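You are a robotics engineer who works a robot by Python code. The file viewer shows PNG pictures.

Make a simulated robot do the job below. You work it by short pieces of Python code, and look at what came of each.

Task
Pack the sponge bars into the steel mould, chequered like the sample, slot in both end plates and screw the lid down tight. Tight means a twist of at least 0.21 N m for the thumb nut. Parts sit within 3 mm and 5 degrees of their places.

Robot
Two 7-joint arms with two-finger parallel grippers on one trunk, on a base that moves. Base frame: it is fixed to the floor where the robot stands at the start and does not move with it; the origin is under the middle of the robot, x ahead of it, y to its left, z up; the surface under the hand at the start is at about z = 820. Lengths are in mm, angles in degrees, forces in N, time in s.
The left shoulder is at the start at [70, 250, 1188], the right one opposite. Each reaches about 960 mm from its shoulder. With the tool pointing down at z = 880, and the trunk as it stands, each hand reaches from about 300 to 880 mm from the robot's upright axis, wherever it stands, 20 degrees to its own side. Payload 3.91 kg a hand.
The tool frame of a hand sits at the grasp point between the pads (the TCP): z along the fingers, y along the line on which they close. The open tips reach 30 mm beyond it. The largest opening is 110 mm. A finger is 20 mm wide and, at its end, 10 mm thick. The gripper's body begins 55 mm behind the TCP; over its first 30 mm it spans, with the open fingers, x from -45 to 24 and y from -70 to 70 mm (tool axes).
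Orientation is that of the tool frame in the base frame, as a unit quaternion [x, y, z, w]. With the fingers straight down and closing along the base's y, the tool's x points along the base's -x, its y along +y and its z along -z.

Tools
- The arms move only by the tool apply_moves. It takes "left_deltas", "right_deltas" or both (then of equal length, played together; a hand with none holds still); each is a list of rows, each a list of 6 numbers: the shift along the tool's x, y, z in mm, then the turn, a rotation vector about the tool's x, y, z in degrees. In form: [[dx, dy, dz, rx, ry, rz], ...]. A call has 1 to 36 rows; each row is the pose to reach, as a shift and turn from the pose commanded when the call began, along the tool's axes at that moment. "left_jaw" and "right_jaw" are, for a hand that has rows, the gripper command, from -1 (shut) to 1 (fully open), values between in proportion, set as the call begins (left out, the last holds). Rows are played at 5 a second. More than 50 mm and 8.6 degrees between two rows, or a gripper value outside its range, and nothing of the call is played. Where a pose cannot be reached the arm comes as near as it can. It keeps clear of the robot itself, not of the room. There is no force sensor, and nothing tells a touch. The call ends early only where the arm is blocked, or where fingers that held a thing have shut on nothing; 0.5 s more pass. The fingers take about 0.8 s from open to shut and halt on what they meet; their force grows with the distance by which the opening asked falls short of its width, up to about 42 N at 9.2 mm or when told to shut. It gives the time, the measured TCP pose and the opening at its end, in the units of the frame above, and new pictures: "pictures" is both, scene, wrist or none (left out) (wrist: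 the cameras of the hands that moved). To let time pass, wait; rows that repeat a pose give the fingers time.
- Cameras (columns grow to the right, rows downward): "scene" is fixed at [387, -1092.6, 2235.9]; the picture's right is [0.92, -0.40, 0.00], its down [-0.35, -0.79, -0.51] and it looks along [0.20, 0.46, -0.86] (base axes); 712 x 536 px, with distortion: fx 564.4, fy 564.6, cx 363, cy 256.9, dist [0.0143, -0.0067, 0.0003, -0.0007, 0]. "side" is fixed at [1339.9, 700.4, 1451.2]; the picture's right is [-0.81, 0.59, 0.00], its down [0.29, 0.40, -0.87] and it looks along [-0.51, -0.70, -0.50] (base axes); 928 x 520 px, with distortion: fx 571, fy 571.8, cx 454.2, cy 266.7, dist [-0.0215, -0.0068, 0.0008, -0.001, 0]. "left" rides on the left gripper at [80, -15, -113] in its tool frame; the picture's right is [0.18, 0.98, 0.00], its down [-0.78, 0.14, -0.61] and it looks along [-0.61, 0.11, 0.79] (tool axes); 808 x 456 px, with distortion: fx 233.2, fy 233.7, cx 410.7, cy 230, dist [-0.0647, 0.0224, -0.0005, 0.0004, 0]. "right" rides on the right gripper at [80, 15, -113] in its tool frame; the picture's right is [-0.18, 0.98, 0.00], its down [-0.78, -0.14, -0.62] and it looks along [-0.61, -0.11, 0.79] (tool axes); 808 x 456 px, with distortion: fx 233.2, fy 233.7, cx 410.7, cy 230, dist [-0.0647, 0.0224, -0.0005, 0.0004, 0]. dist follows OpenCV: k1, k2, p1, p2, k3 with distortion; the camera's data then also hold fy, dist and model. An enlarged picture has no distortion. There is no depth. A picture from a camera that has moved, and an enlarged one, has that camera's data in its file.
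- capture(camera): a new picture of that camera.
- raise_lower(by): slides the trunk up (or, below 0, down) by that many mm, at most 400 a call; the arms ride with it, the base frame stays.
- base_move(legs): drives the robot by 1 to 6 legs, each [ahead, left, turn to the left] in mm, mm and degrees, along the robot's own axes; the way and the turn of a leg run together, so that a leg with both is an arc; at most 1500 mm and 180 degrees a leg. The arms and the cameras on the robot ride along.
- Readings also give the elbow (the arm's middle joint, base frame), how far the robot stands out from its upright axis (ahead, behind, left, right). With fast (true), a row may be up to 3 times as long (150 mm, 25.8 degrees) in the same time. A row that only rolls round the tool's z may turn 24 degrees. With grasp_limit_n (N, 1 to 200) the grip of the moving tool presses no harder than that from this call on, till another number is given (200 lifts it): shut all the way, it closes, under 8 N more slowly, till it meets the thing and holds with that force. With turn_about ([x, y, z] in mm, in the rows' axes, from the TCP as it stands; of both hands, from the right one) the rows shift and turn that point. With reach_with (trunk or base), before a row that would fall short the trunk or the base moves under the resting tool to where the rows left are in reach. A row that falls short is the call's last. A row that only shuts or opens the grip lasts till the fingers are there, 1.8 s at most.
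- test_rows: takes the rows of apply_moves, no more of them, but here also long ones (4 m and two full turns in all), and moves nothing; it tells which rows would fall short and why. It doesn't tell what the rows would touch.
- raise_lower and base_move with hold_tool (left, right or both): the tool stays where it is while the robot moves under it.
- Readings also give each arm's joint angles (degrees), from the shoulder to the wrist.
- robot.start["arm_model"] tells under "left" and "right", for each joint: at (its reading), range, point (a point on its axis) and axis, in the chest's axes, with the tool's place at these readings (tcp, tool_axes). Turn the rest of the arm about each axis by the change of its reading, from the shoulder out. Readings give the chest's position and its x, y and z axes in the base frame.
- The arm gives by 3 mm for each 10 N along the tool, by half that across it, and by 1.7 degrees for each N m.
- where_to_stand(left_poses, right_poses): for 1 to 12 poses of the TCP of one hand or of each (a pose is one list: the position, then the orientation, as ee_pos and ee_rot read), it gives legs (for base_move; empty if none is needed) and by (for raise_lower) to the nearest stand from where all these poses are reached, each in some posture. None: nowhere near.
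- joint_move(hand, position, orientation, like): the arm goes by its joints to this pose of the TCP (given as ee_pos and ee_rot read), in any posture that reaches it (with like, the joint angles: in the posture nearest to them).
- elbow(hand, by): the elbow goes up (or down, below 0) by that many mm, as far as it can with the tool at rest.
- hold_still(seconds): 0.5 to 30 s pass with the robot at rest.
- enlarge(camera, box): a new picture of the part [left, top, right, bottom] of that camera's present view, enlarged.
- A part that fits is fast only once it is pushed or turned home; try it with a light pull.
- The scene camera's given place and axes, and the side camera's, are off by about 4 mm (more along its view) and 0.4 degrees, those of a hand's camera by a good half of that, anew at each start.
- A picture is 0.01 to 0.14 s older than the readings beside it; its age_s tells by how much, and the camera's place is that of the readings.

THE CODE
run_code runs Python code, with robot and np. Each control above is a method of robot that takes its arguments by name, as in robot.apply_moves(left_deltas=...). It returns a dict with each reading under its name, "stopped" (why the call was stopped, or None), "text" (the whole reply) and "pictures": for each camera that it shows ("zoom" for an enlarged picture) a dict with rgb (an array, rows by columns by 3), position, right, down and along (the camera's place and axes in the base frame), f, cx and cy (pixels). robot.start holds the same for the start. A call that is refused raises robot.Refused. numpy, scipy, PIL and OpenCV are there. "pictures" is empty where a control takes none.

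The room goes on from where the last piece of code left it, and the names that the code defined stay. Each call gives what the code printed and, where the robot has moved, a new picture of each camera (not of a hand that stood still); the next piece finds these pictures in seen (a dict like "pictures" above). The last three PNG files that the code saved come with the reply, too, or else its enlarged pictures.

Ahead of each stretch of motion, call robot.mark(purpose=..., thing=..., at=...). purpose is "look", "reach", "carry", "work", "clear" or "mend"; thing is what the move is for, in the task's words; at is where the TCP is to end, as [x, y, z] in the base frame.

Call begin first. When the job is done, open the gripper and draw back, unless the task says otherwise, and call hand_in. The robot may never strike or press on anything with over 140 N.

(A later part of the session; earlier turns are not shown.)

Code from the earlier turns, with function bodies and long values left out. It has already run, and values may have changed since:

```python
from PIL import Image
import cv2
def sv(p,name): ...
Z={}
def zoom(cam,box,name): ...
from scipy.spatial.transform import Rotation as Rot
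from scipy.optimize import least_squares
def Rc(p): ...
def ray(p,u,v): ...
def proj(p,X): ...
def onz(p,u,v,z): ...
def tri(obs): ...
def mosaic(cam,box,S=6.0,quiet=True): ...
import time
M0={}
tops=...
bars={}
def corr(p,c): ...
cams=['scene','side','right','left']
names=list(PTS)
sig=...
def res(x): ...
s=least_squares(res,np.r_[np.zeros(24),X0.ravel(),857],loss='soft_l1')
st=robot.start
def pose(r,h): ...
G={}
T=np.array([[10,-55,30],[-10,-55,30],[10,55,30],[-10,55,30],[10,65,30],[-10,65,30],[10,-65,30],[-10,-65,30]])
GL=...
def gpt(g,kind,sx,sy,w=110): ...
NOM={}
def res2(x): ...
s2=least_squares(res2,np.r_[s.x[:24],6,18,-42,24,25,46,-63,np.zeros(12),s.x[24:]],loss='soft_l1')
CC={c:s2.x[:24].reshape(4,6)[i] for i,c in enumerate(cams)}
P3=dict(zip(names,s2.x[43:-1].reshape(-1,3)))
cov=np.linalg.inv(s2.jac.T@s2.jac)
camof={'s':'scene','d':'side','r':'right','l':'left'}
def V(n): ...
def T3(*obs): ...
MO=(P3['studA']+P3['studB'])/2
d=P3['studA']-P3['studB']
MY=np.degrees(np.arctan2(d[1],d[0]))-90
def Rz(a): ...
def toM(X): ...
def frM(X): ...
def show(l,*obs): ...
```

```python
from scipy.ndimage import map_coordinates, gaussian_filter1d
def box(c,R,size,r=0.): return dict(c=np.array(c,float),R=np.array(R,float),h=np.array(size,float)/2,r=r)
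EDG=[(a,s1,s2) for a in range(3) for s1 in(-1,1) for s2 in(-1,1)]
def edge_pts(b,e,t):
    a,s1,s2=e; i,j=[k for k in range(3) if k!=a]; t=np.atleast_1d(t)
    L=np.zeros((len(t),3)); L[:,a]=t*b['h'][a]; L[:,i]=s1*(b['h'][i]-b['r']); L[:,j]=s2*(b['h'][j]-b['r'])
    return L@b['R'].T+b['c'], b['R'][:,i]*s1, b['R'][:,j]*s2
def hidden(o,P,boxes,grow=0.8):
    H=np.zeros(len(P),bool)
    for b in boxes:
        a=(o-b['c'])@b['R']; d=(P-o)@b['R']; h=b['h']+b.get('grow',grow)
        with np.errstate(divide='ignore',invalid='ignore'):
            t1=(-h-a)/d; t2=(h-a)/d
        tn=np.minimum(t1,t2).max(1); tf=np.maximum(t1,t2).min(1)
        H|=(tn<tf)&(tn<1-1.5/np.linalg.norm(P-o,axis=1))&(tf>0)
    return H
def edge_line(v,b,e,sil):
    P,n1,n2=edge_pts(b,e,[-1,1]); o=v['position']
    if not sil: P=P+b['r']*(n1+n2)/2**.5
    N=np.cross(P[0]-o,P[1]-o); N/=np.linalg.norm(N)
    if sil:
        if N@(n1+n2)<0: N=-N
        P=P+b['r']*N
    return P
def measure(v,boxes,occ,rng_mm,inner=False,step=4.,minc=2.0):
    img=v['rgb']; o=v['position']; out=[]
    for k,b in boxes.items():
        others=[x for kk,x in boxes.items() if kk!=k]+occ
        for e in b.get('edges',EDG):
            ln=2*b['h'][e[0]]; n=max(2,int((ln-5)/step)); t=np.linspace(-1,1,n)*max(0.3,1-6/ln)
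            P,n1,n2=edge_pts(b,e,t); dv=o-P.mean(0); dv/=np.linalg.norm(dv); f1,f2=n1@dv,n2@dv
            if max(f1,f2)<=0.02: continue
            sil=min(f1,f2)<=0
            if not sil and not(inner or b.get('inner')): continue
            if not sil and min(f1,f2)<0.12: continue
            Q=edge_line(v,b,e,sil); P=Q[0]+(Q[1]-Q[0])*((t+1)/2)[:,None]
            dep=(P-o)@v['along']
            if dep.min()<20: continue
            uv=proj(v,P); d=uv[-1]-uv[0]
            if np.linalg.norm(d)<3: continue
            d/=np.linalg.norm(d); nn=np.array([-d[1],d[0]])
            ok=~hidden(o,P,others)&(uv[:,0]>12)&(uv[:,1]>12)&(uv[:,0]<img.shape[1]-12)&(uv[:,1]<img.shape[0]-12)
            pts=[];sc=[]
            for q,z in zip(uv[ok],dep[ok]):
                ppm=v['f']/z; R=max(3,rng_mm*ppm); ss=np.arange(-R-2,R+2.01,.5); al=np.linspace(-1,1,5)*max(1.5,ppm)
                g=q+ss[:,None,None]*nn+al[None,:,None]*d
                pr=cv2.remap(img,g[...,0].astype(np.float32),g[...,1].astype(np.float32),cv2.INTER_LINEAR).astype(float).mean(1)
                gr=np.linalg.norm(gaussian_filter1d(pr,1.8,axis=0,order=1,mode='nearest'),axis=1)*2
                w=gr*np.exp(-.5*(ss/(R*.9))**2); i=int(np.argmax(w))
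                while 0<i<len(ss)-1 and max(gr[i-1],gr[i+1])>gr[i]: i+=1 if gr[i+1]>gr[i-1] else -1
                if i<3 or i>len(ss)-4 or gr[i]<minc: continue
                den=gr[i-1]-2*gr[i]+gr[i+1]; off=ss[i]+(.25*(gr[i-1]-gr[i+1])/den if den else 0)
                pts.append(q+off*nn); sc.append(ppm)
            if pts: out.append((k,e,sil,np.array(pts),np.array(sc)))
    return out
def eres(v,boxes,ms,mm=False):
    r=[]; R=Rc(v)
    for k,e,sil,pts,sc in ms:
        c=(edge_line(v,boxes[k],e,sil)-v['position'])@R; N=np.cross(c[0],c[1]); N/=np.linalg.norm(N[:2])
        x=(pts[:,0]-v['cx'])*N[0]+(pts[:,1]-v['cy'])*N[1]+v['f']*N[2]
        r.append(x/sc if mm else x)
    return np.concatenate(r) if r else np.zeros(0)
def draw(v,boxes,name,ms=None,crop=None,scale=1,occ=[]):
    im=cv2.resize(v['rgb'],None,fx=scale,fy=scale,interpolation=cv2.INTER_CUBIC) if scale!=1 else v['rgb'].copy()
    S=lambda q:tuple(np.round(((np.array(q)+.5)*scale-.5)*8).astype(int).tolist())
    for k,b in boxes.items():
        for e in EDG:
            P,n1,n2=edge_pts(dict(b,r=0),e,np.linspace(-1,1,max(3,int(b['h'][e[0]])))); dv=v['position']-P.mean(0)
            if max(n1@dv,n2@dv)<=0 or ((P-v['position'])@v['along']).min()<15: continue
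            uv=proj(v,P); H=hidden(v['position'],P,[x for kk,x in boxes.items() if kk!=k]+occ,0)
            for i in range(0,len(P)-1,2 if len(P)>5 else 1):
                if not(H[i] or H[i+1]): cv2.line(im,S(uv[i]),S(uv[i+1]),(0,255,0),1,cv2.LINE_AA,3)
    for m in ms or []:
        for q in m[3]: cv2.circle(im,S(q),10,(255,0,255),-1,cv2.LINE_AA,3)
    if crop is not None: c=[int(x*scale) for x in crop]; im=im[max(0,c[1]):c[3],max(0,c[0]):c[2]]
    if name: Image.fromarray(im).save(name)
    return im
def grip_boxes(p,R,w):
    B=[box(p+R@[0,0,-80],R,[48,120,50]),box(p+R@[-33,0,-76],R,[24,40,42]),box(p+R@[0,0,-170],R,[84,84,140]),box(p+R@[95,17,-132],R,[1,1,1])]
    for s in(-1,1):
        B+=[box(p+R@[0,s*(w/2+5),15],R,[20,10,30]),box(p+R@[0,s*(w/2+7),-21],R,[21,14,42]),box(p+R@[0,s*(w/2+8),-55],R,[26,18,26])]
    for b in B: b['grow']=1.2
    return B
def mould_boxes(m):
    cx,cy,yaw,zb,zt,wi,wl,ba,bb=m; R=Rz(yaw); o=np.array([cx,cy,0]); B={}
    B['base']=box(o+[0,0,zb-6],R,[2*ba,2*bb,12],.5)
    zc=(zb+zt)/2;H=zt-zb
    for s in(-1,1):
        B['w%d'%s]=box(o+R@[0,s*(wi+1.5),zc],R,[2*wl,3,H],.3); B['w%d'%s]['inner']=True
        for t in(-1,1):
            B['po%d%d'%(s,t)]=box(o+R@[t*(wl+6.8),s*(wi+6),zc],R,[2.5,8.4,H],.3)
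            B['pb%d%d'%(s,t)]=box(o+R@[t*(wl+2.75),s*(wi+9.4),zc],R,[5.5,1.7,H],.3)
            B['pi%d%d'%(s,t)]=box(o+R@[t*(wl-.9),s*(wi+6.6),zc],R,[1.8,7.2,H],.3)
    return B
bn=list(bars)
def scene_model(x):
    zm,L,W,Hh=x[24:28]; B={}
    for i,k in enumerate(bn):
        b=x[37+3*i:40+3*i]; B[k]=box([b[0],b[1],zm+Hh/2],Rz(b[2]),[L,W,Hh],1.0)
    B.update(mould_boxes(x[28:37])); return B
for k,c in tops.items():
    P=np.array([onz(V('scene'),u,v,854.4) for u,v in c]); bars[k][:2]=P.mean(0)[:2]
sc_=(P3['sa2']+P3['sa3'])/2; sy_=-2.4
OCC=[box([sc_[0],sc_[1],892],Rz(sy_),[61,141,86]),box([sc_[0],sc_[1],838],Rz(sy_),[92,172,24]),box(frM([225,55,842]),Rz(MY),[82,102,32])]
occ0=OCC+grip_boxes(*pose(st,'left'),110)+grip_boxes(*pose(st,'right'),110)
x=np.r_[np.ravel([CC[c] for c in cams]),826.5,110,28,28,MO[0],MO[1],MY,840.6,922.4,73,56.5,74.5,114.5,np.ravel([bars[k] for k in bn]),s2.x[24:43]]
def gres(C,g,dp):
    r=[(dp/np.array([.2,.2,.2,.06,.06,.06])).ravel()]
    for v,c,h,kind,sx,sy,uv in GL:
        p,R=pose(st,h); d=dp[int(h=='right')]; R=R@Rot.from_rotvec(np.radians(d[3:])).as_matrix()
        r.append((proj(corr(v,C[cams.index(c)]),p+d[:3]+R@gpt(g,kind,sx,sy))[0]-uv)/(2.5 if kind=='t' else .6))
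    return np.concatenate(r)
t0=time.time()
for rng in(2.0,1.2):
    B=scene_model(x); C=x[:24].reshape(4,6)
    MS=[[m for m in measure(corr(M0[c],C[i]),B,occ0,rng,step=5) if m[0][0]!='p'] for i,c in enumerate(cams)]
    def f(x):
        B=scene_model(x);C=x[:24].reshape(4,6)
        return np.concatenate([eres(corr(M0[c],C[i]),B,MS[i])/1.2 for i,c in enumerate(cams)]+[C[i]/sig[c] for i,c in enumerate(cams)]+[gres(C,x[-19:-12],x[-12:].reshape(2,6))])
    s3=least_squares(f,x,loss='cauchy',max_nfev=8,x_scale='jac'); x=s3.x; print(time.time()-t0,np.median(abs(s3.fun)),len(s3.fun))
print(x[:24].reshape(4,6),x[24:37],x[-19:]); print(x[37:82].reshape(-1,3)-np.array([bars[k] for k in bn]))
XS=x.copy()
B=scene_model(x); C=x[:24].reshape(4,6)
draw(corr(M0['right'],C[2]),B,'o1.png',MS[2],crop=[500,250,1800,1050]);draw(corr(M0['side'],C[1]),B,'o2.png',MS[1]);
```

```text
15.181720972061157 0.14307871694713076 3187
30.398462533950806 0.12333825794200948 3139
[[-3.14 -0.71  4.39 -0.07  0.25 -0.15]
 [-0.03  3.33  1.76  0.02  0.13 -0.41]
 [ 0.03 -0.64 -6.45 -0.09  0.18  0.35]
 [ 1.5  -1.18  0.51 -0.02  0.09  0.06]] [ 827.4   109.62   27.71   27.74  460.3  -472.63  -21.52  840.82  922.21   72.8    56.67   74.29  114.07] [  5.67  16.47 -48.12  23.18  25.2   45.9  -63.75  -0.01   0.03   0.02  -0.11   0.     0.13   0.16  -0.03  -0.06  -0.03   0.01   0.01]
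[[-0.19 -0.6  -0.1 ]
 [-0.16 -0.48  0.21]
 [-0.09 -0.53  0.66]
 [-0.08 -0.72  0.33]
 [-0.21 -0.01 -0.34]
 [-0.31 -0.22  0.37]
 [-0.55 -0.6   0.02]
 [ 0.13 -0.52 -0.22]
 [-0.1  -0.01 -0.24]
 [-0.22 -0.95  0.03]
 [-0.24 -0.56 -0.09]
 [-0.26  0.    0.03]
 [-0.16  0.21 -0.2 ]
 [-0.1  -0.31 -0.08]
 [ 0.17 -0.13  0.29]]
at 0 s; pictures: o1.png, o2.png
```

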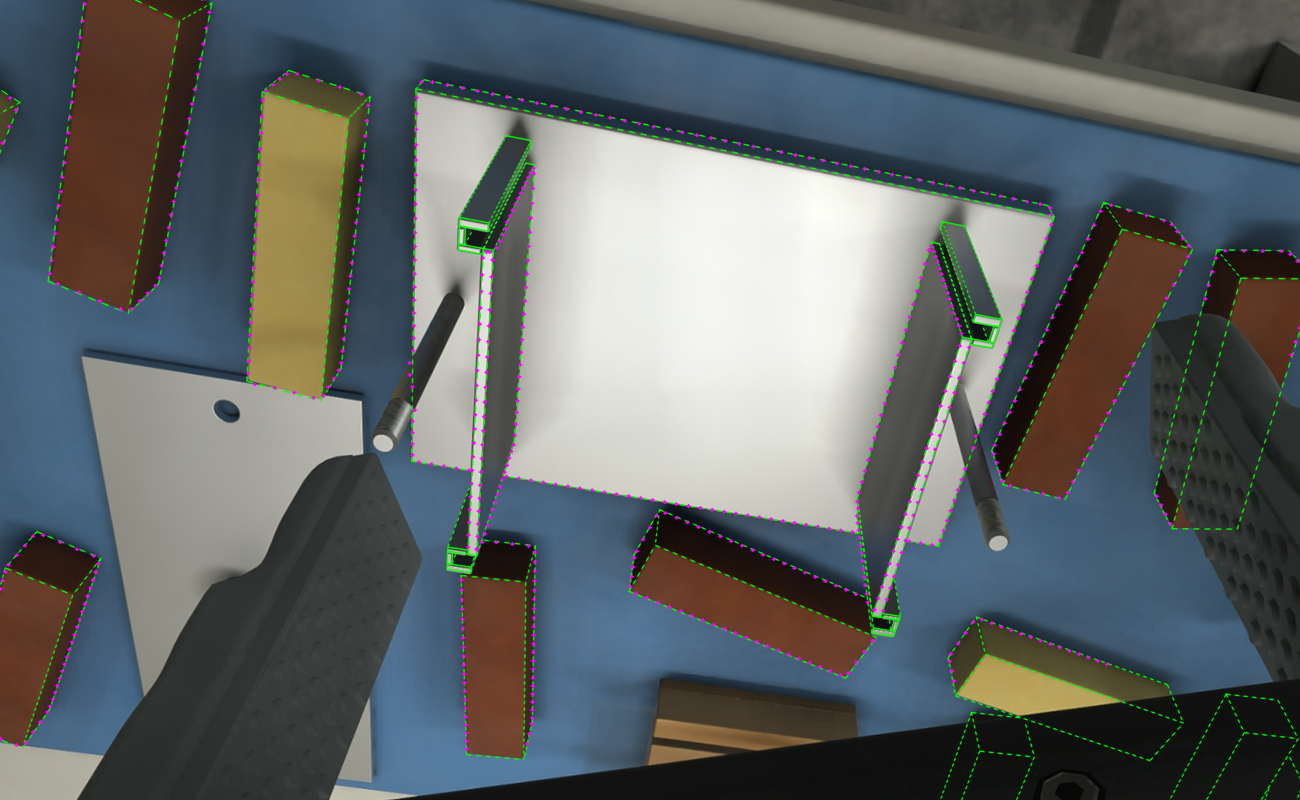

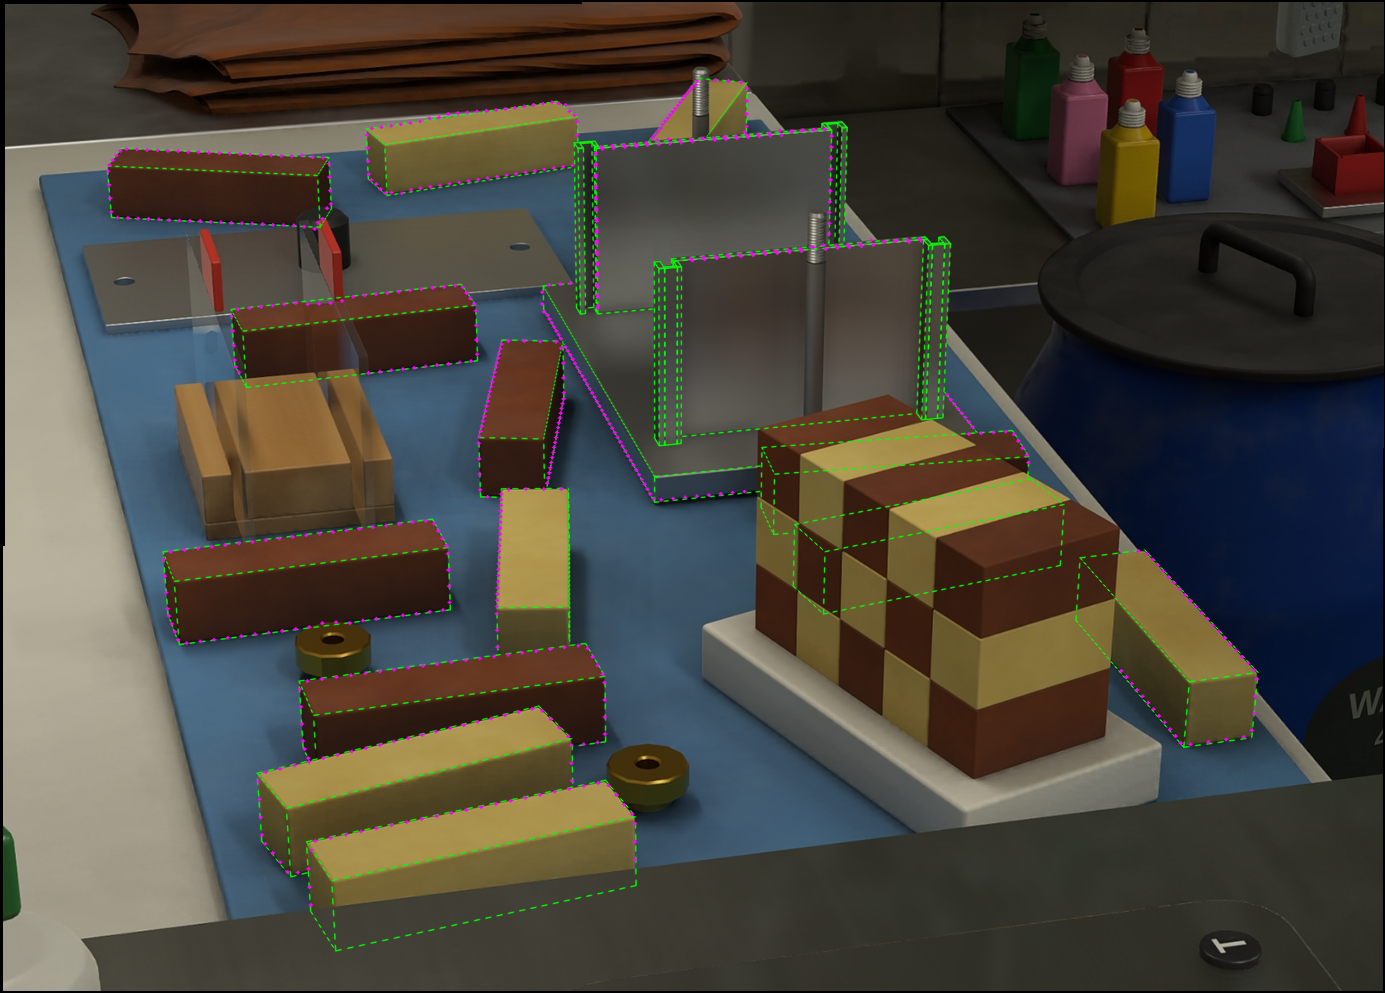

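```python
CC={c:XS[:24].reshape(4,6)[i] for i,c in enumerate(cams)}
MP=XS[28:37].copy(); MO=np.array([MP[0],MP[1],0]); MY=MP[2]; ZB=MP[3]
BS=[109.85,27.95,27.95]; BR=1.4
W={k:box([*XS[37+3*i:39+3*i],841.27],Rz(XS[39+3*i]),BS,BR) for i,k in enumerate(bn)}
def yawof(R): return np.degrees(np.arctan2(R[1,0],R[0,0]))
MB=mould_boxes(MP)
p,R=pose(st,'right'); d=XS[-6:]; Rt=R@Rot.from_rotvec(np.radians(d[3:])).as_matrix(); pt=p+d[:3]
v=corr(M0['right'],CC['right']); HE=(Rt.T@(v['position']-pt),Rt.T@Rc(v)); print('hand-eye',HE[0],st['right_ee_rot'],st['right_ee_pos'])
g2=corr(Z['g2'],CC['right'])
for uv in((57,313),(747,226)):
    o,dd=ray(g2,*uv); o=Rt.T@(o-pt); dd=Rt.T@dd; print('body corner',o+dd*(23-o[0])/dd[0])
for uv in((630,58),(660,102),(686,103),(766,215),(197,127),(160,180),(136,190),(66,303)):
    o,dd=ray(g2,*uv); o=Rt.T@(o-pt); dd=Rt.T@dd; print('finger',o+dd*(9.5-o[0])/dd[0])
lidc=[onz(V('scene'),u,v,832.2) for u,v in((471,1260.5),(1004.5,1238),(1025.5,1494),(471.5,1519))]
print([toM(c) for c in lidc],np.linalg.norm(np.roll(lidc,1,0)-lidc,axis=1))
ST={'sample':OCC[0],'plinth':OCC[1],'rack':OCC[2],'studA':box(frM([0,99,894]),Rz(MY),[8,8,107]),'studB':box(frM([0,-99,894]),Rz(MY),[8,8,107]),
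'pl1':box(frM([199.8,55,877]),Rz(MY),[3,160,80]),'pl2':box(frM([249.8,55,877]),Rz(MY),[3,160,80]),'tab1':box(frM([199.6,55,927.5]),Rz(MY),[3,40,20]),'tab2':box(frM([249.6,55,927.5]),Rz(MY),[3,40,20]),
'lid':box(np.mean(lidc,0)-[0,0,2],Rz(-21.1),[225,109,4]),'knob':box(np.mean(lidc,0)+[0,0,12],Rz(MY),[26,26,24]),
'n1':box([*P3['n1'][:2],835],np.eye(3),[28,28,16]),'n2':box([*P3['n2'][:2],835],np.eye(3),[28,28,16])}
D=np.diag([-1.,1,-1])
def RT(psi): return Rz(psi)@D
def surf(b,step=5):
    ax=[np.linspace(-h,h,max(2,int(2*h/step)+1)) for h in b['h']]; g=np.array(np.meshgrid(*ax,indexing='ij')).reshape(3,-1).T
    return g[(abs(abs(g)-b['h'])<1e-6).any(1)]@b['R'].T+b['c']
def sdist(b,P):
    q=abs((P-b['c'])@b['R'])-b['h']; return (np.linalg.norm(np.maximum(q,0),axis=1)+np.minimum(q.max(1),0)).min()
def tool_pts(w,held=[]):
    B=grip_boxes(np.zeros(3),np.eye(3),w)+[box([92,16,-128],np.eye(3),[42,36,42])]+held
    return np.vstack([surf(b,4) for b in B])
def clearance(path,w,held=[],skip=()):
    T=tool_pts(w,held); out={}
    for i,(p,R) in enumerate(path):
        P=T@R.T+p; P=P[P[:,2]<985]
        if not len(P): continue
        for k,b in {**W,**MB,**ST}.items():
            if k in skip or np.linalg.norm((b['c']-p)[:2])>np.linalg.norm(b['h'][:2])+150: continue
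            d=sdist(b,P)
            if d<out.get(k,(99,))[0]: out[k]=(round(float(d),1),i)
    return sorted(out.items(),key=lambda t:t[1][0])
def curve(wps,blends):
    """wps rows [x,y,z,psi]; blends: (in,out) lengths at each inner corner"""
    wps=[np.array(w,float) for w in wps]; pts=[wps[0]]
    def line(b):
        a=pts[-1]; n=max(2,int(np.linalg.norm(b-a)/.5)); pts.extend(a+(b-a)*t for t in np.linspace(0,1,n)[1:])
    for i in range(1,len(wps)-1):
        a,b,c=wps[i-1:i+2]; la=np.linalg.norm((a-b)[:3]); lc=np.linalg.norm((c-b)[:3]); bi,bo=blends[i-1]
        A=b+(a-b)*min(bi/la,1 if i==1 else .5); C=b+(c-b)*min(bo/lc,1 if i==len(wps)-2 else .5)
        line(A); pts.extend((1-t)**2*A+2*t*(1-t)*b+t*t*C for t in np.linspace(0,1,200)[1:])
    line(wps[-1]); P=np.array(pts); return P[np.r_[True,np.linalg.norm(np.diff(P,axis=0),axis=1)>1e-6]]
def timed(P,vmax=230,wmax=40,acc=450,dec=300,vfun=None):
    d=np.diff(P,axis=0); ds=np.maximum(np.linalg.norm(d[:,:3],axis=1),abs(d[:,3])*vmax/wmax); v=np.full(len(P),float(vmax))
    if vfun: v=np.minimum(v,[vfun(q) for q in P])
    v[0]=v[-1]=0
    for i in range(1,len(v)): v[i]=min(v[i],np.sqrt(v[i-1]**2+2*acc*ds[i-1]))
    for i in range(len(v)-2,-1,-1): v[i]=min(v[i],np.sqrt(v[i+1]**2+2*dec*ds[i]))
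    t=np.r_[0,np.cumsum(2*ds/np.maximum(v[1:]+v[:-1],5))]; n=int(np.ceil(t[-1]/.2)); tt=np.linspace(0,t[-1],n+1)[1:]
    return np.array([np.interp(tt,t,P[:,k]) for k in range(4)]).T
def poses(Q): return [(q[:3],RT(q[3])) for q in Q]
def rows(path,base):
    p0,R0=base; out=[]; prev=np.zeros(3)
    for p,R in path:
        rv=np.degrees(Rot.from_matrix(R0.T@R).as_rotvec()); n=np.linalg.norm(rv)
        if n>1e-6:
            alt=rv*(n-360)/n
            if np.linalg.norm(alt-prev)<np.linalg.norm(rv-prev): rv=alt
        prev=rv; out.append([round(float(a),3) for a in np.r_[R0.T@(p-p0),rv]])
    return out
PSI=MY-180
def psi_for(yaw): return PSI+((yaw-PSI+90)%180-90)
CMD={'right':(pose(st,'right')[0],RT(0)),'left':(pose(st,'left')[0],RT(0))}
for k in bn:
    b=W[k]; ps=psi_for(yawof(b['R']))
    Q=[[420,-460,1080,-100],[*MO[:2],1015,PSI],[*b['c'][:2],1015,ps],[*b['c'][:2],878,ps]]
    r=robot.test_rows(right_deltas=rows(poses(np.array(Q)),CMD['right'])); print(k,toM(b['c']),round(ps,1),r['text'])
```

```text
hand-eye [  84.85   15.13 -118.87] [0.0, 1.0, 0.001, 0.001] [352.8, -433.7, 1144.3]
body corner [ 23.   -55.61 -54.7 ]
body corner [ 23.    54.64 -55.85]
finger [ 9.5  64.86 29.16]
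finger [ 9.5  64.16  3.87]
finger [ 9.5  69.35  1.6 ]
finger [  9.5   67.5  -39.95]
finger [  9.5  -62.46  31.28]
finger [  9.5  -64.74   4.36]
finger [  9.5  -70.37   1.28]
finger [  9.5  -70.36 -38.09]
[array([  55.11, -136.5 ,  832.2 ]), array([ 282.62, -135.  ,  832.2 ]), array([ 283.22, -243.66,  832.2 ]), array([  55.94, -245.36,  832.2 ])] [108.86 227.51 108.66 227.28]
Y1 [-79.97 314.73 841.27] -289.7 right hand would fall short: row 3, 4 (row 3: joint 6, 7 at its end (1 is at the shoulder); short by 26.0 mm and 7.0 degrees; another posture of the arm reaches the last pose; with reach_with the robot looks for a place from which the rows are in reach)
Y2 [210.98 412.9  841.27] -192.5 every row is in reach
Y3 [220.46 357.27 841.27] -188.2 every row is in reach
B1 [197.03 302.46 841.27] -199.1 every row is in reach
Y4 [144.27 198.19 841.27] -123.8 every row is in reach
B2 [-18.74 207.43 841.27] -191.2 every row is in reach
B3 [-23.21 144.39 841.27] -205.8 every row is in reach
B4 [233.13 180.17 841.27] -199.0 every row is in reach
B5 [116.18  39.54 841.27] -128.1 every row is in reach
B6 [172.71 -72.13 841.27] -198.1 every row is in reach
Y5 [ -11.92 -152.95  841.27] -208.2 every row is in reach
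B7 [ -35.58 -212.53  841.27] -217.0 every row is in reach
Y6 [ -52.52 -308.47  841.27] -139.5 every row is in reach
Y7 [  69.01 -318.28  841.27] -190.4 every row is in reach
B8 [ 207.74 -287.61  841.27] -222.4 every row is in reach
at 0 s; pictures: scene, side
```

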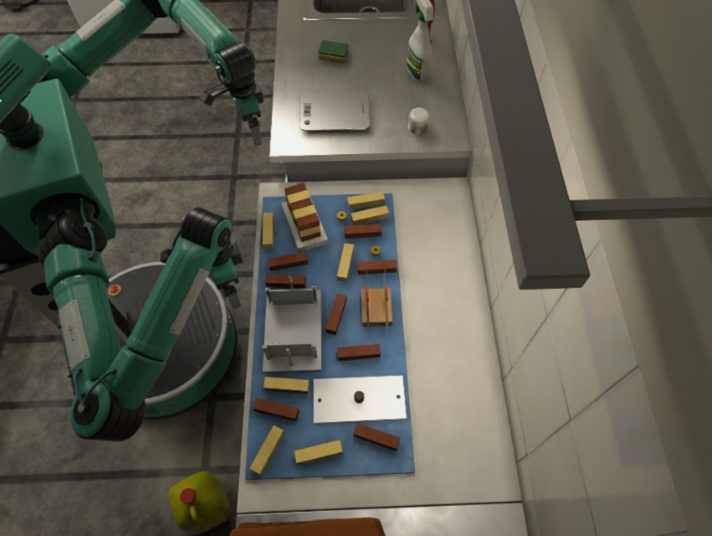

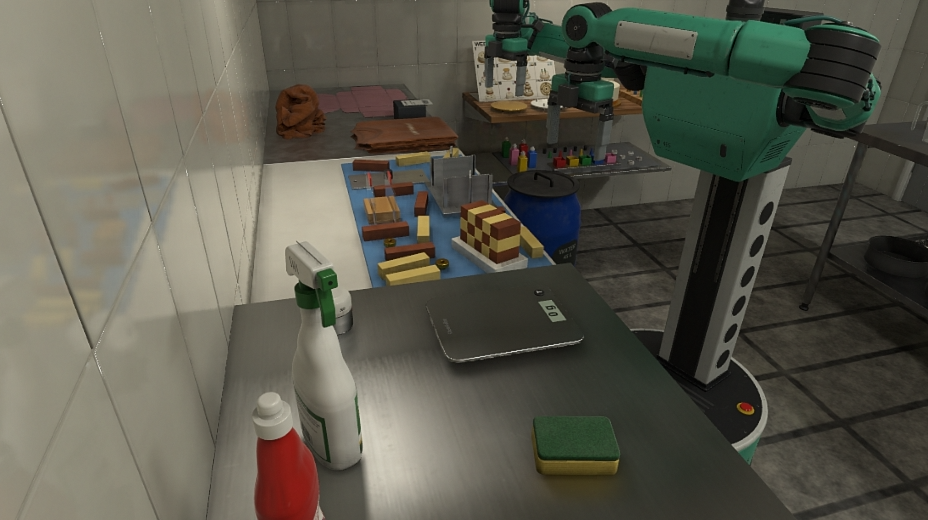

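```python
LAST=dict(st); CUR={'right':np.r_[CMD['right'][0],0.]}
def jaw(w): return float(np.clip(w/55-1,-1,1))
def play(path,w=None,h='right',quiet=False,**kw):
    global LAST
    a={h+'_deltas':rows(path,CMD[h])}
    if w is not None: a[h+'_jaw']=jaw(w)
    r=robot.apply_moves(**a,**kw); LAST=r; CMD[h]=(np.array(path[-1][0],float),path[-1][1])
    p,R=pose(r,h); e=p-CMD[h][0]; er=np.degrees(Rot.from_matrix(R@CMD[h][1].T).as_rotvec())
    if not quiet: print('t',r['time'],'rows',len(path),'M',toM(p),'err',e,er,'w',r[h+'_grip_width'],'J',r[h+'_joint angles'])
    if r['stopped']: print(r['text']); raise RuntimeError(r['stopped'])
    return r
def go(Q,w=None,**kw):
    Q=np.atleast_2d(np.array(Q,float)); CUR['right']=Q[-1].copy(); return play(poses(Q),w,**kw)
def handview(bx=(200,30,620,266),h='right'):
    z=robot.enlarge(camera=h,box=list(bx))['pictures']['zoom']; return corr(z,CC[h])
def tool_of(v):
    Rt=Rc(v)@HE[1].T; return v['position']-Rt@HE[0],Rt
def localize(v,fixed,occ,rngs=(3,1.5,.8),prior=(3,3,3,.7,.7,.7)):
    c=np.zeros(6)
    for rng in rngs:
        ms=[m for m in measure(corr(v,c),fixed,occ,rng,step=3) if m[0][0]!='p' or m[0][1]=='o']
        s=least_squares(lambda c:np.r_[eres(corr(v,c),fixed,ms)/(.5*rng/.8),c/prior],c,loss='cauchy'); c=s.x
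    sd=np.sqrt(np.diag(np.linalg.inv(s.jac.T@s.jac)))
    return corr(v,c),ms,(len(s.fun),round(np.median(abs(s.fun))*.5,2),sd)
def rerr(R,R0): return np.degrees(Rot.from_matrix(R@R0.T).as_rotvec())
b=W['B6']; ps=psi_for(yawof(b['R']))
Q=timed(curve([CUR['right'],[*b['c'][:2],1000,ps],[*b['c'][:2],915,ps]],[(120,70)]))
print(len(Q),clearance(poses(Q),40)[:4])
robot.mark(purpose='reach',thing='brown sponge bar',at=[*b['c'][:2].round(1).tolist(),878.0])
r=go(Q,40,grasp_limit_n=8)
v=handview(); occ=list(ST.values())+grip_boxes(*tool_of(v),40)
v2,ms,info=localize(v,{**W,**MB},occ); print(info)
p1,R1=tool_of(v); p2,R2=tool_of(v2); print('cam-read',p1-CMD['right'][0],rerr(R1,CMD['right'][1]),'seen',p2-CMD['right'][0],rerr(R2,CMD['right'][1]))
draw(v2,{**W,**MB},'o1.png',ms,scale=1.5,occ=occ);print(r['text'])
```

```text
29 [('pl1', (21.3, 28)), ('B6', (30.4, 28)), ('rack', (53.1, 28)), ('tab1', (56.4, 28))]
t 6.8 rows 29 M [170.81 -72.8  917.  ] err [-2.01  0.08  2.  ] [ 0.19 -0.26  0.04] w 41.1 J [47.7, 63.8, -39.0, 76.2, -109.6, 96.4, 21.4]
(207, np.float64(0.15), array([0.1 , 0.39, 0.07, 0.09, 0.02, 0.02]))
cam-read [-2.41  1.19 -0.34] [ 0.12 -0.04 -0.08] seen [-2.73  0.63  1.24] [ 0.09 -0.31  0.01]
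time: 6.8
left_ee_pos: [543.1, -4.2, 1138.4]
left_ee_rot: [-0.002, 1.0, 0.001, -0.001]
left_grip_width: 110.2
left_joint angles: [108.3, 17.9, -91.6, 95.0, -72.4, 92.4, -102.7]
left_elbow: [434.5, 356.7, 1308.2]
right_ee_pos: [592.5, -603.0, 917.0]
right_ee_rot: [0.988, -0.157, 0.002, -0.002]
right_grip_width: 41.1
right_joint angles: [47.7, 63.8, -39.0, 76.2, -109.6, 96.4, 21.4]
right_elbow: [218.5, -603.0, 1074.3]
right joints allow a turn about the tool's z of: [160.0, -190.0]
trunk travel left (down, up): [-623.0, 317.0]
robot x, y, heading: [-0.5, -1.9, 0.0]
stands out: [692.0, 290.0, 415.0, 681.0]
chest position: [5.9, -2.3, 1188.2]
chest axes: [[1.0, 0.0, -0.0039], [0.0, 1.0, 0.0018], [0.0039, -0.0018, 1.0]]
at 7 s; pictures: scene, right, side, o1.png
```

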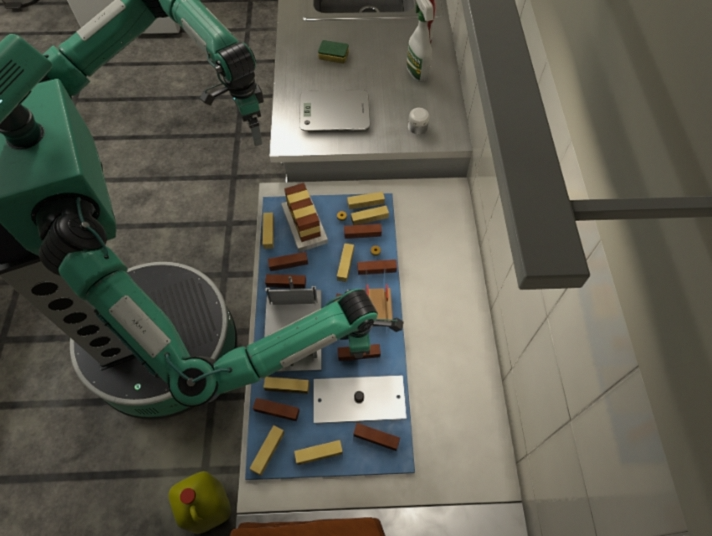

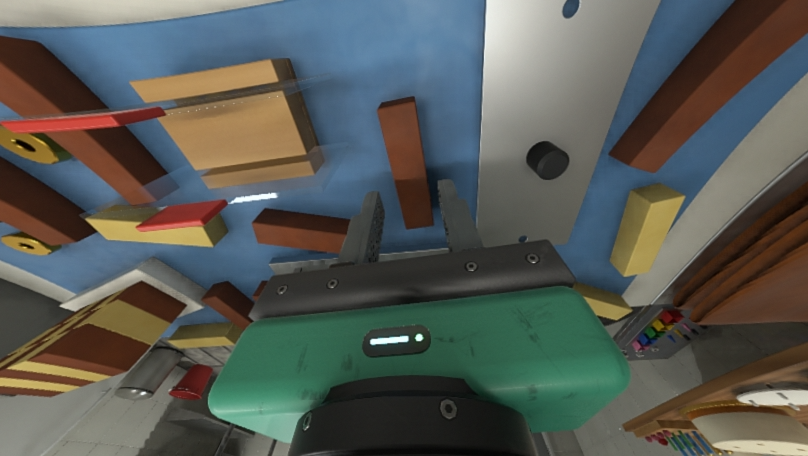

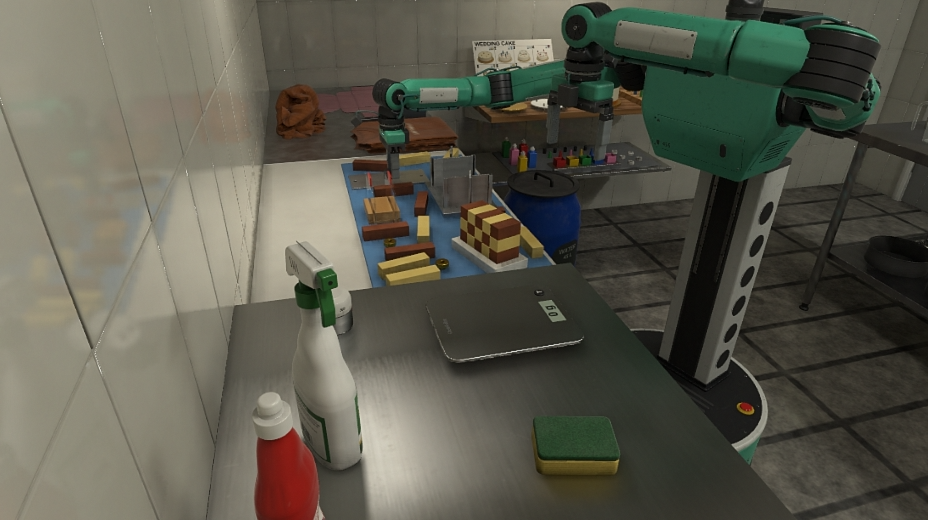

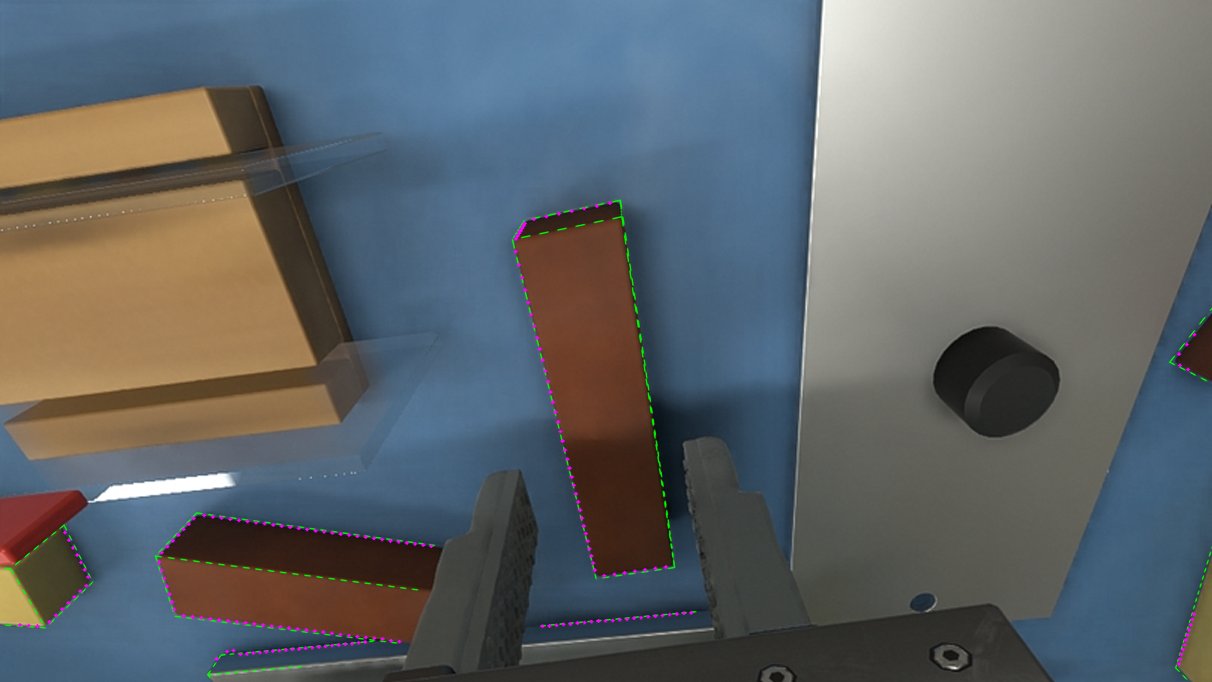

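```python
for h in('left','right'):
    c=robot.capture(camera=h); q=c['pictures'][h]; p,R=pose(LAST,h); print(h,q['position'],R.T@(q['position']-p),(R.T@Rc(q)).T.round(4).tolist(),[k for k in c])
print(seen['right']['position'],c['text'])
def around(cam,X,half,S=6):
    q=corr(st['pictures'][cam],CC[cam]); u,v_=proj(q,X)[0]; H,Wd=q['rgb'].shape[:2]; hw=half*Wd/H
    z=robot.enlarge(camera=cam,box=[int(u-hw),int(v_-half),int(u+hw),int(v_+half)])['pictures']['zoom']; return z
pr,Rr=pose(LAST,'right')
A1={'side':around('side',pr+[0,0,35],32),'scene':around('scene',pr+[0,0,35],34),'hand':mosaic('right',[60,20,760,300],S=2.5),'pose':(pr,Rr)}
for k in('side','scene'):
    sv(A1[k],'a_'+k+'.png')
    q=corr(A1[k],CC[k])
    for kind in('f','b1','b2','t'): print(k,kind,[((sx,sy),proj(q,p2+R2@gpt(XS[-19:-12],kind,sx,sy,41.1))[0].round(1).tolist()) for sx in(1,-1) for sy in(1,-1)])
sv(A1['hand'],'a_hand.png')
```

```text
left [ 462.6  -20.4 1252.4] [  80.79  -15.65 -113.87] [[0.1753, 0.9845, -0.0007], [-0.776, 0.1377, -0.6156], [-0.6059, 0.1085, 0.7881]] ['stopped', 'text', 'taken', 'pictures']
right [ 664.  -640.8 1028.8] [  80.07   13.26 -111.6 ] [[-0.1788, 0.9839, -0.0009], [-0.7752, -0.1414, -0.6157], [-0.6059, -0.1094, 0.788]] ['stopped', 'text', 'taken', 'pictures']
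[ 664.  -640.8 1028.8] taken
side f [((1, 1), [428.1, 198.2]), ((1, -1), [476.3, 264.4]), ((-1, 1), [460.9, 195.4]), ((-1, -1), [510.3, 261.4])]
side b1 [((1, 1), [382.1, 167.3]), ((1, -1), [413.6, 211.6]), ((-1, 1), [517.4, 156.0]), ((-1, -1), [552.5, 199.6])]
side b2 [((1, 1), [369.6, 149.8]), ((1, -1), [427.1, 230.5]), ((-1, 1), [503.6, 138.8]), ((-1, -1), [567.4, 218.3])]
side t [((1, 1), [436.5, 434.6]), ((1, -1), [462.6, 475.3]), ((-1, 1), [493.3, 428.9]), ((-1, -1), [520.5, 469.4])]
scene f [((1, 1), [386.0, 367.6]), ((1, -1), [363.1, 144.5]), ((-1, 1), [348.9, 371.0]), ((-1, -1), [326.9, 147.8])]
scene b1 [((1, 1), [439.7, 306.7]), ((1, -1), [422.9, 153.9]), ((-1, 1), [287.1, 320.8]), ((-1, -1), [273.1, 167.5])]
scene b2 [((1, 1), [446.8, 371.1]), ((1, -1), [416.2, 92.8]), ((-1, 1), [293.0, 385.4]), ((-1, -1), [267.5, 106.2])]
scene t [((1, 1), [394.9, 406.3]), ((1, -1), [382.6, 287.1]), ((-1, 1), [332.9, 412.1]), ((-1, -1), [321.5, 292.7])]
at 7 s; pictures: a_side.png, a_scene.png, a_hand.png
```

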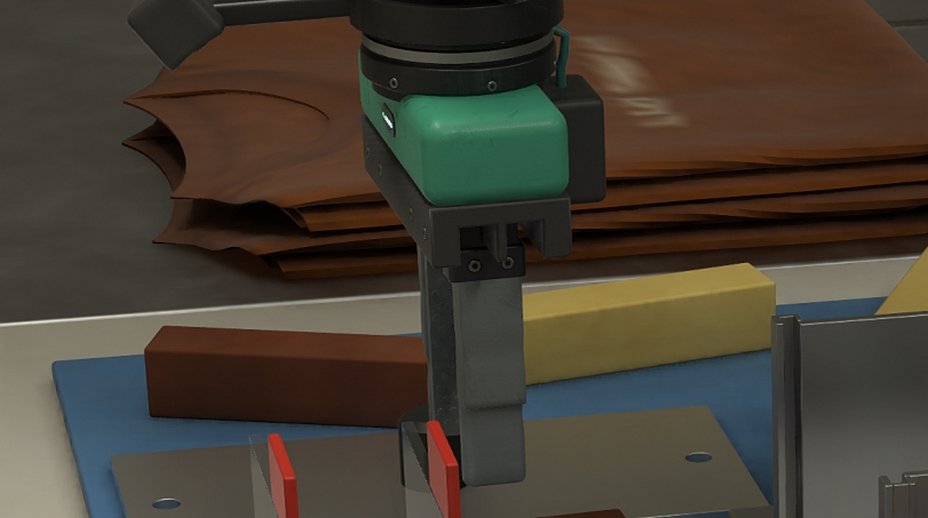

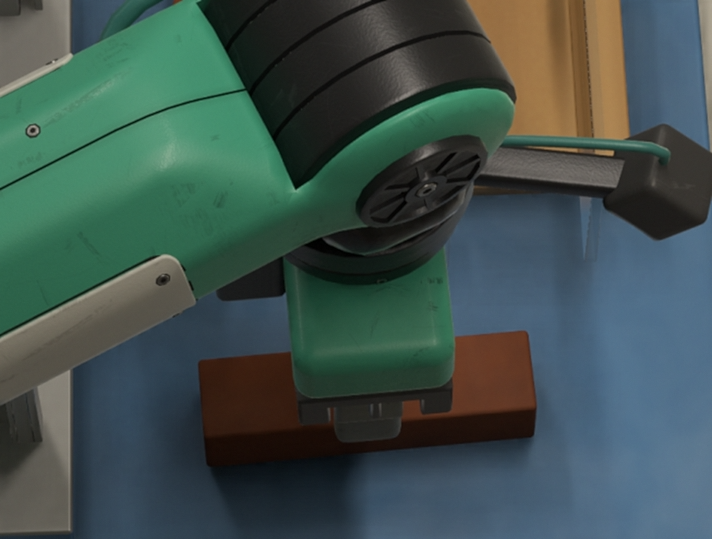

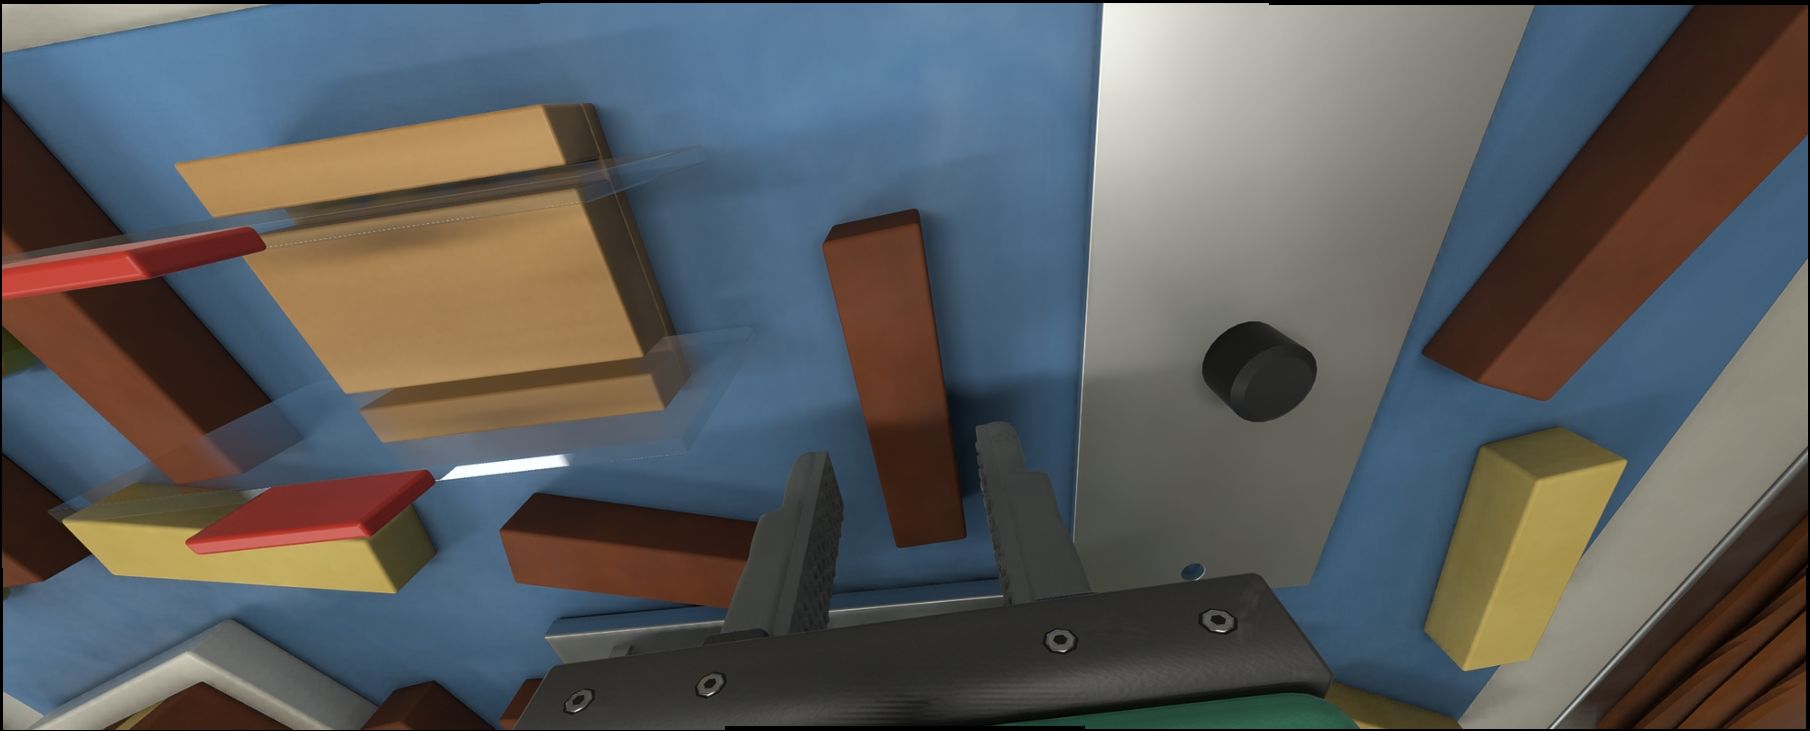

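```python
HE=(np.array([84.45,15.13,-119.0]),HE[1])
LOG=[(np.r_[pose(st,'right')[0],0.],np.r_[0,0,0,rerr(pose(st,'right')[1],RT(0))],1.0)]
def kern(A,B):
    d=(A[:,None]-B[None])/np.array([300,300,300,170.]); return 4+2.5*np.exp(-.5*(d**2).sum(2))+0.1*np.exp(-.5*((d*5)**2).sum(2))
def off(Q):
    X=np.array([l[0] for l in LOG]);Y=np.array([l[1] for l in LOG]);s=np.array([l[2] for l in LOG])
    return kern(np.atleast_2d(Q),X)@np.linalg.solve(kern(X,X)+np.diag(s**2),Y)
def rawposes(Q,O): return [(q[:3]-o[:3],Rot.from_rotvec(-np.radians(o[3:])).as_matrix()@RT(q[3])) for q,o in zip(Q,O)]
OFFNOW=np.zeros(6)
def go(Q,w=None,o_end=None,nb=3,**kw):
    """Q: wanted true poses; the learnt offset is blended in over the first rows"""
    global OFFNOW
    Q=np.atleast_2d(np.array(Q,float)); O=off(Q) if o_end is None else np.tile(o_end,(len(Q),1))
    o0=off(CUR['right'])[0] if o_end is None else o_end
    a=np.clip(1-np.arange(1,len(Q)+1)/min(nb,len(Q)),0,1)[:,None]; O=O+a*(OFFNOW-o0)
    path=rawposes(Q,O); old=(CUR['right'],OFFNOW); CUR['right']=Q[-1].copy(); OFFNOW=O[-1].copy()
    try: return play(path,w,**kw)
    except robot.Refused:
        CUR['right'],OFFNOW=old; raise
def grip(w,**kw): return play([CMD['right']],w,**kw)
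def look(held=[],bx=(150,10,670,302),log=True,skip=(),extra={},pic=None):
    v=handview(bx); w=LAST['right_grip_width']
    o=off(CUR['right'])[0]; pe=CMD['right'][0]+o[:3]; Re=Rot.from_rotvec(np.radians(o[3:])).as_matrix()@CMD['right'][1]
    v=dict(v,position=pe+Re@HE[0]); v['right'],v['down'],v['along']=(Re@HE[1]).T
    occ=[b for k,b in ST.items() if k not in skip]+grip_boxes(pe,Re,w)+[dict(b,c=pe+Re@b['c'],R=Re@b['R'],grow=2.5) for b in held]
    fx={k:b for k,b in {**W,**MB,**extra}.items() if k not in skip}
    v2,ms,info=localize(v,fx,occ); p,R=tool_of(v2); e=np.r_[p-CMD['right'][0],rerr(R,CMD['right'][1])]
    print(' look',info,'off',e,'miss',e-OFFNOW)
    if log: LOG.append((CUR['right'].copy(),e,.25+info[2][:3].max()))
    if pic: draw(v2,fx,pic,ms,scale=1.5,occ=occ)
    return v2,p,R,e
def fitbox(v,b,occ,prior,rngs=(3,1.5,.8),inner=False):
    def mk(c): return {'b':dict(b,c=b['c']+b['R']@c[:3],R=b['R']@Rot.from_rotvec(np.radians(c[3:])).as_matrix())}
    vs=v if isinstance(v,list) else [v]; c=np.zeros(6)
    for rng in rngs:
        ms=[measure(q,mk(c),occ,rng,step=2.5,inner=inner) for q in vs]
        s=least_squares(lambda c:np.concatenate([eres(q,mk(c),m)/(.5*rng/.8) for q,m in zip(vs,ms)]+[c/prior]),c,loss='cauchy'); c=s.x
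    return mk(c)['b'],ms[0],(len(s.fun),round(np.median(abs(s.fun))*.5,2),np.sqrt(np.diag(np.linalg.inv(s.jac.T@s.jac))))
v,p,R,e=look()
ZG=878.2
b=W['B6']; ps=psi_for(yawof(b['R']))
go(timed(curve([CUR['right'],[*b['c'][:2],ZG,ps]],[])))
grip(0,grasp_limit_n=8)
HB=box([0,0,37],np.eye(3),BS,BR)
v,p,R,e=look([HB],skip=['B6'],pic='o1.png')
b2,ms,info=fitbox(v,b,grip_boxes(p,R,28),(2,2,.1,.1,.1,2)); print(b2['c']-b['c'],R.T@(b2['c']-p),rerr(b2['R'],b['R']),info)
sv(around('side',p+[0,0,-20],20),'o2.png')
```

```text
look (314, np.float64(0.11), array([0.09, 0.16, 0.06, 0.04, 0.02, 0.01])) off [-2.11  0.49  0.78  0.19 -0.01 -0.03] miss [-2.11  0.49  0.78  0.19 -0.01 -0.03]
t 8.0 rows 4 M [171.43 -71.37 878.6 ] err [-2.93  1.64  1.15] [-0.04  0.02  0.01] w 41.1 J [45.4, 62.5, -40.2, 74.4, -110.8, 92.7, 20.8]
t 10.0 rows 1 M [171.73 -71.04 878.9 ] err [-2.53  1.84  1.45] [-0.06 -0.09  0.01] w 27.5 J [45.4, 62.5, -40.1, 74.3, -110.7, 92.6, 20.8]
 look (106, np.float64(0.09), array([0.59, 0.5 , 0.08, 0.13, 0.08, 0.02])) off [-2.91  1.15  1.94  0.04  0.05 -0.05] miss [-0.89  0.69  1.19 -0.15  0.07 -0.02]
[0.36 0.38 0.  ] [ 1.29 -0.21 38.12] [-0.01 -0.01 -0.05] (53, np.float64(0.07), array([0.06, 0.05, 0.1 , 0.1 , 0.1 , 0.08]))
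at 10 s; pictures: scene, right, side, o1.png, o2.png
```

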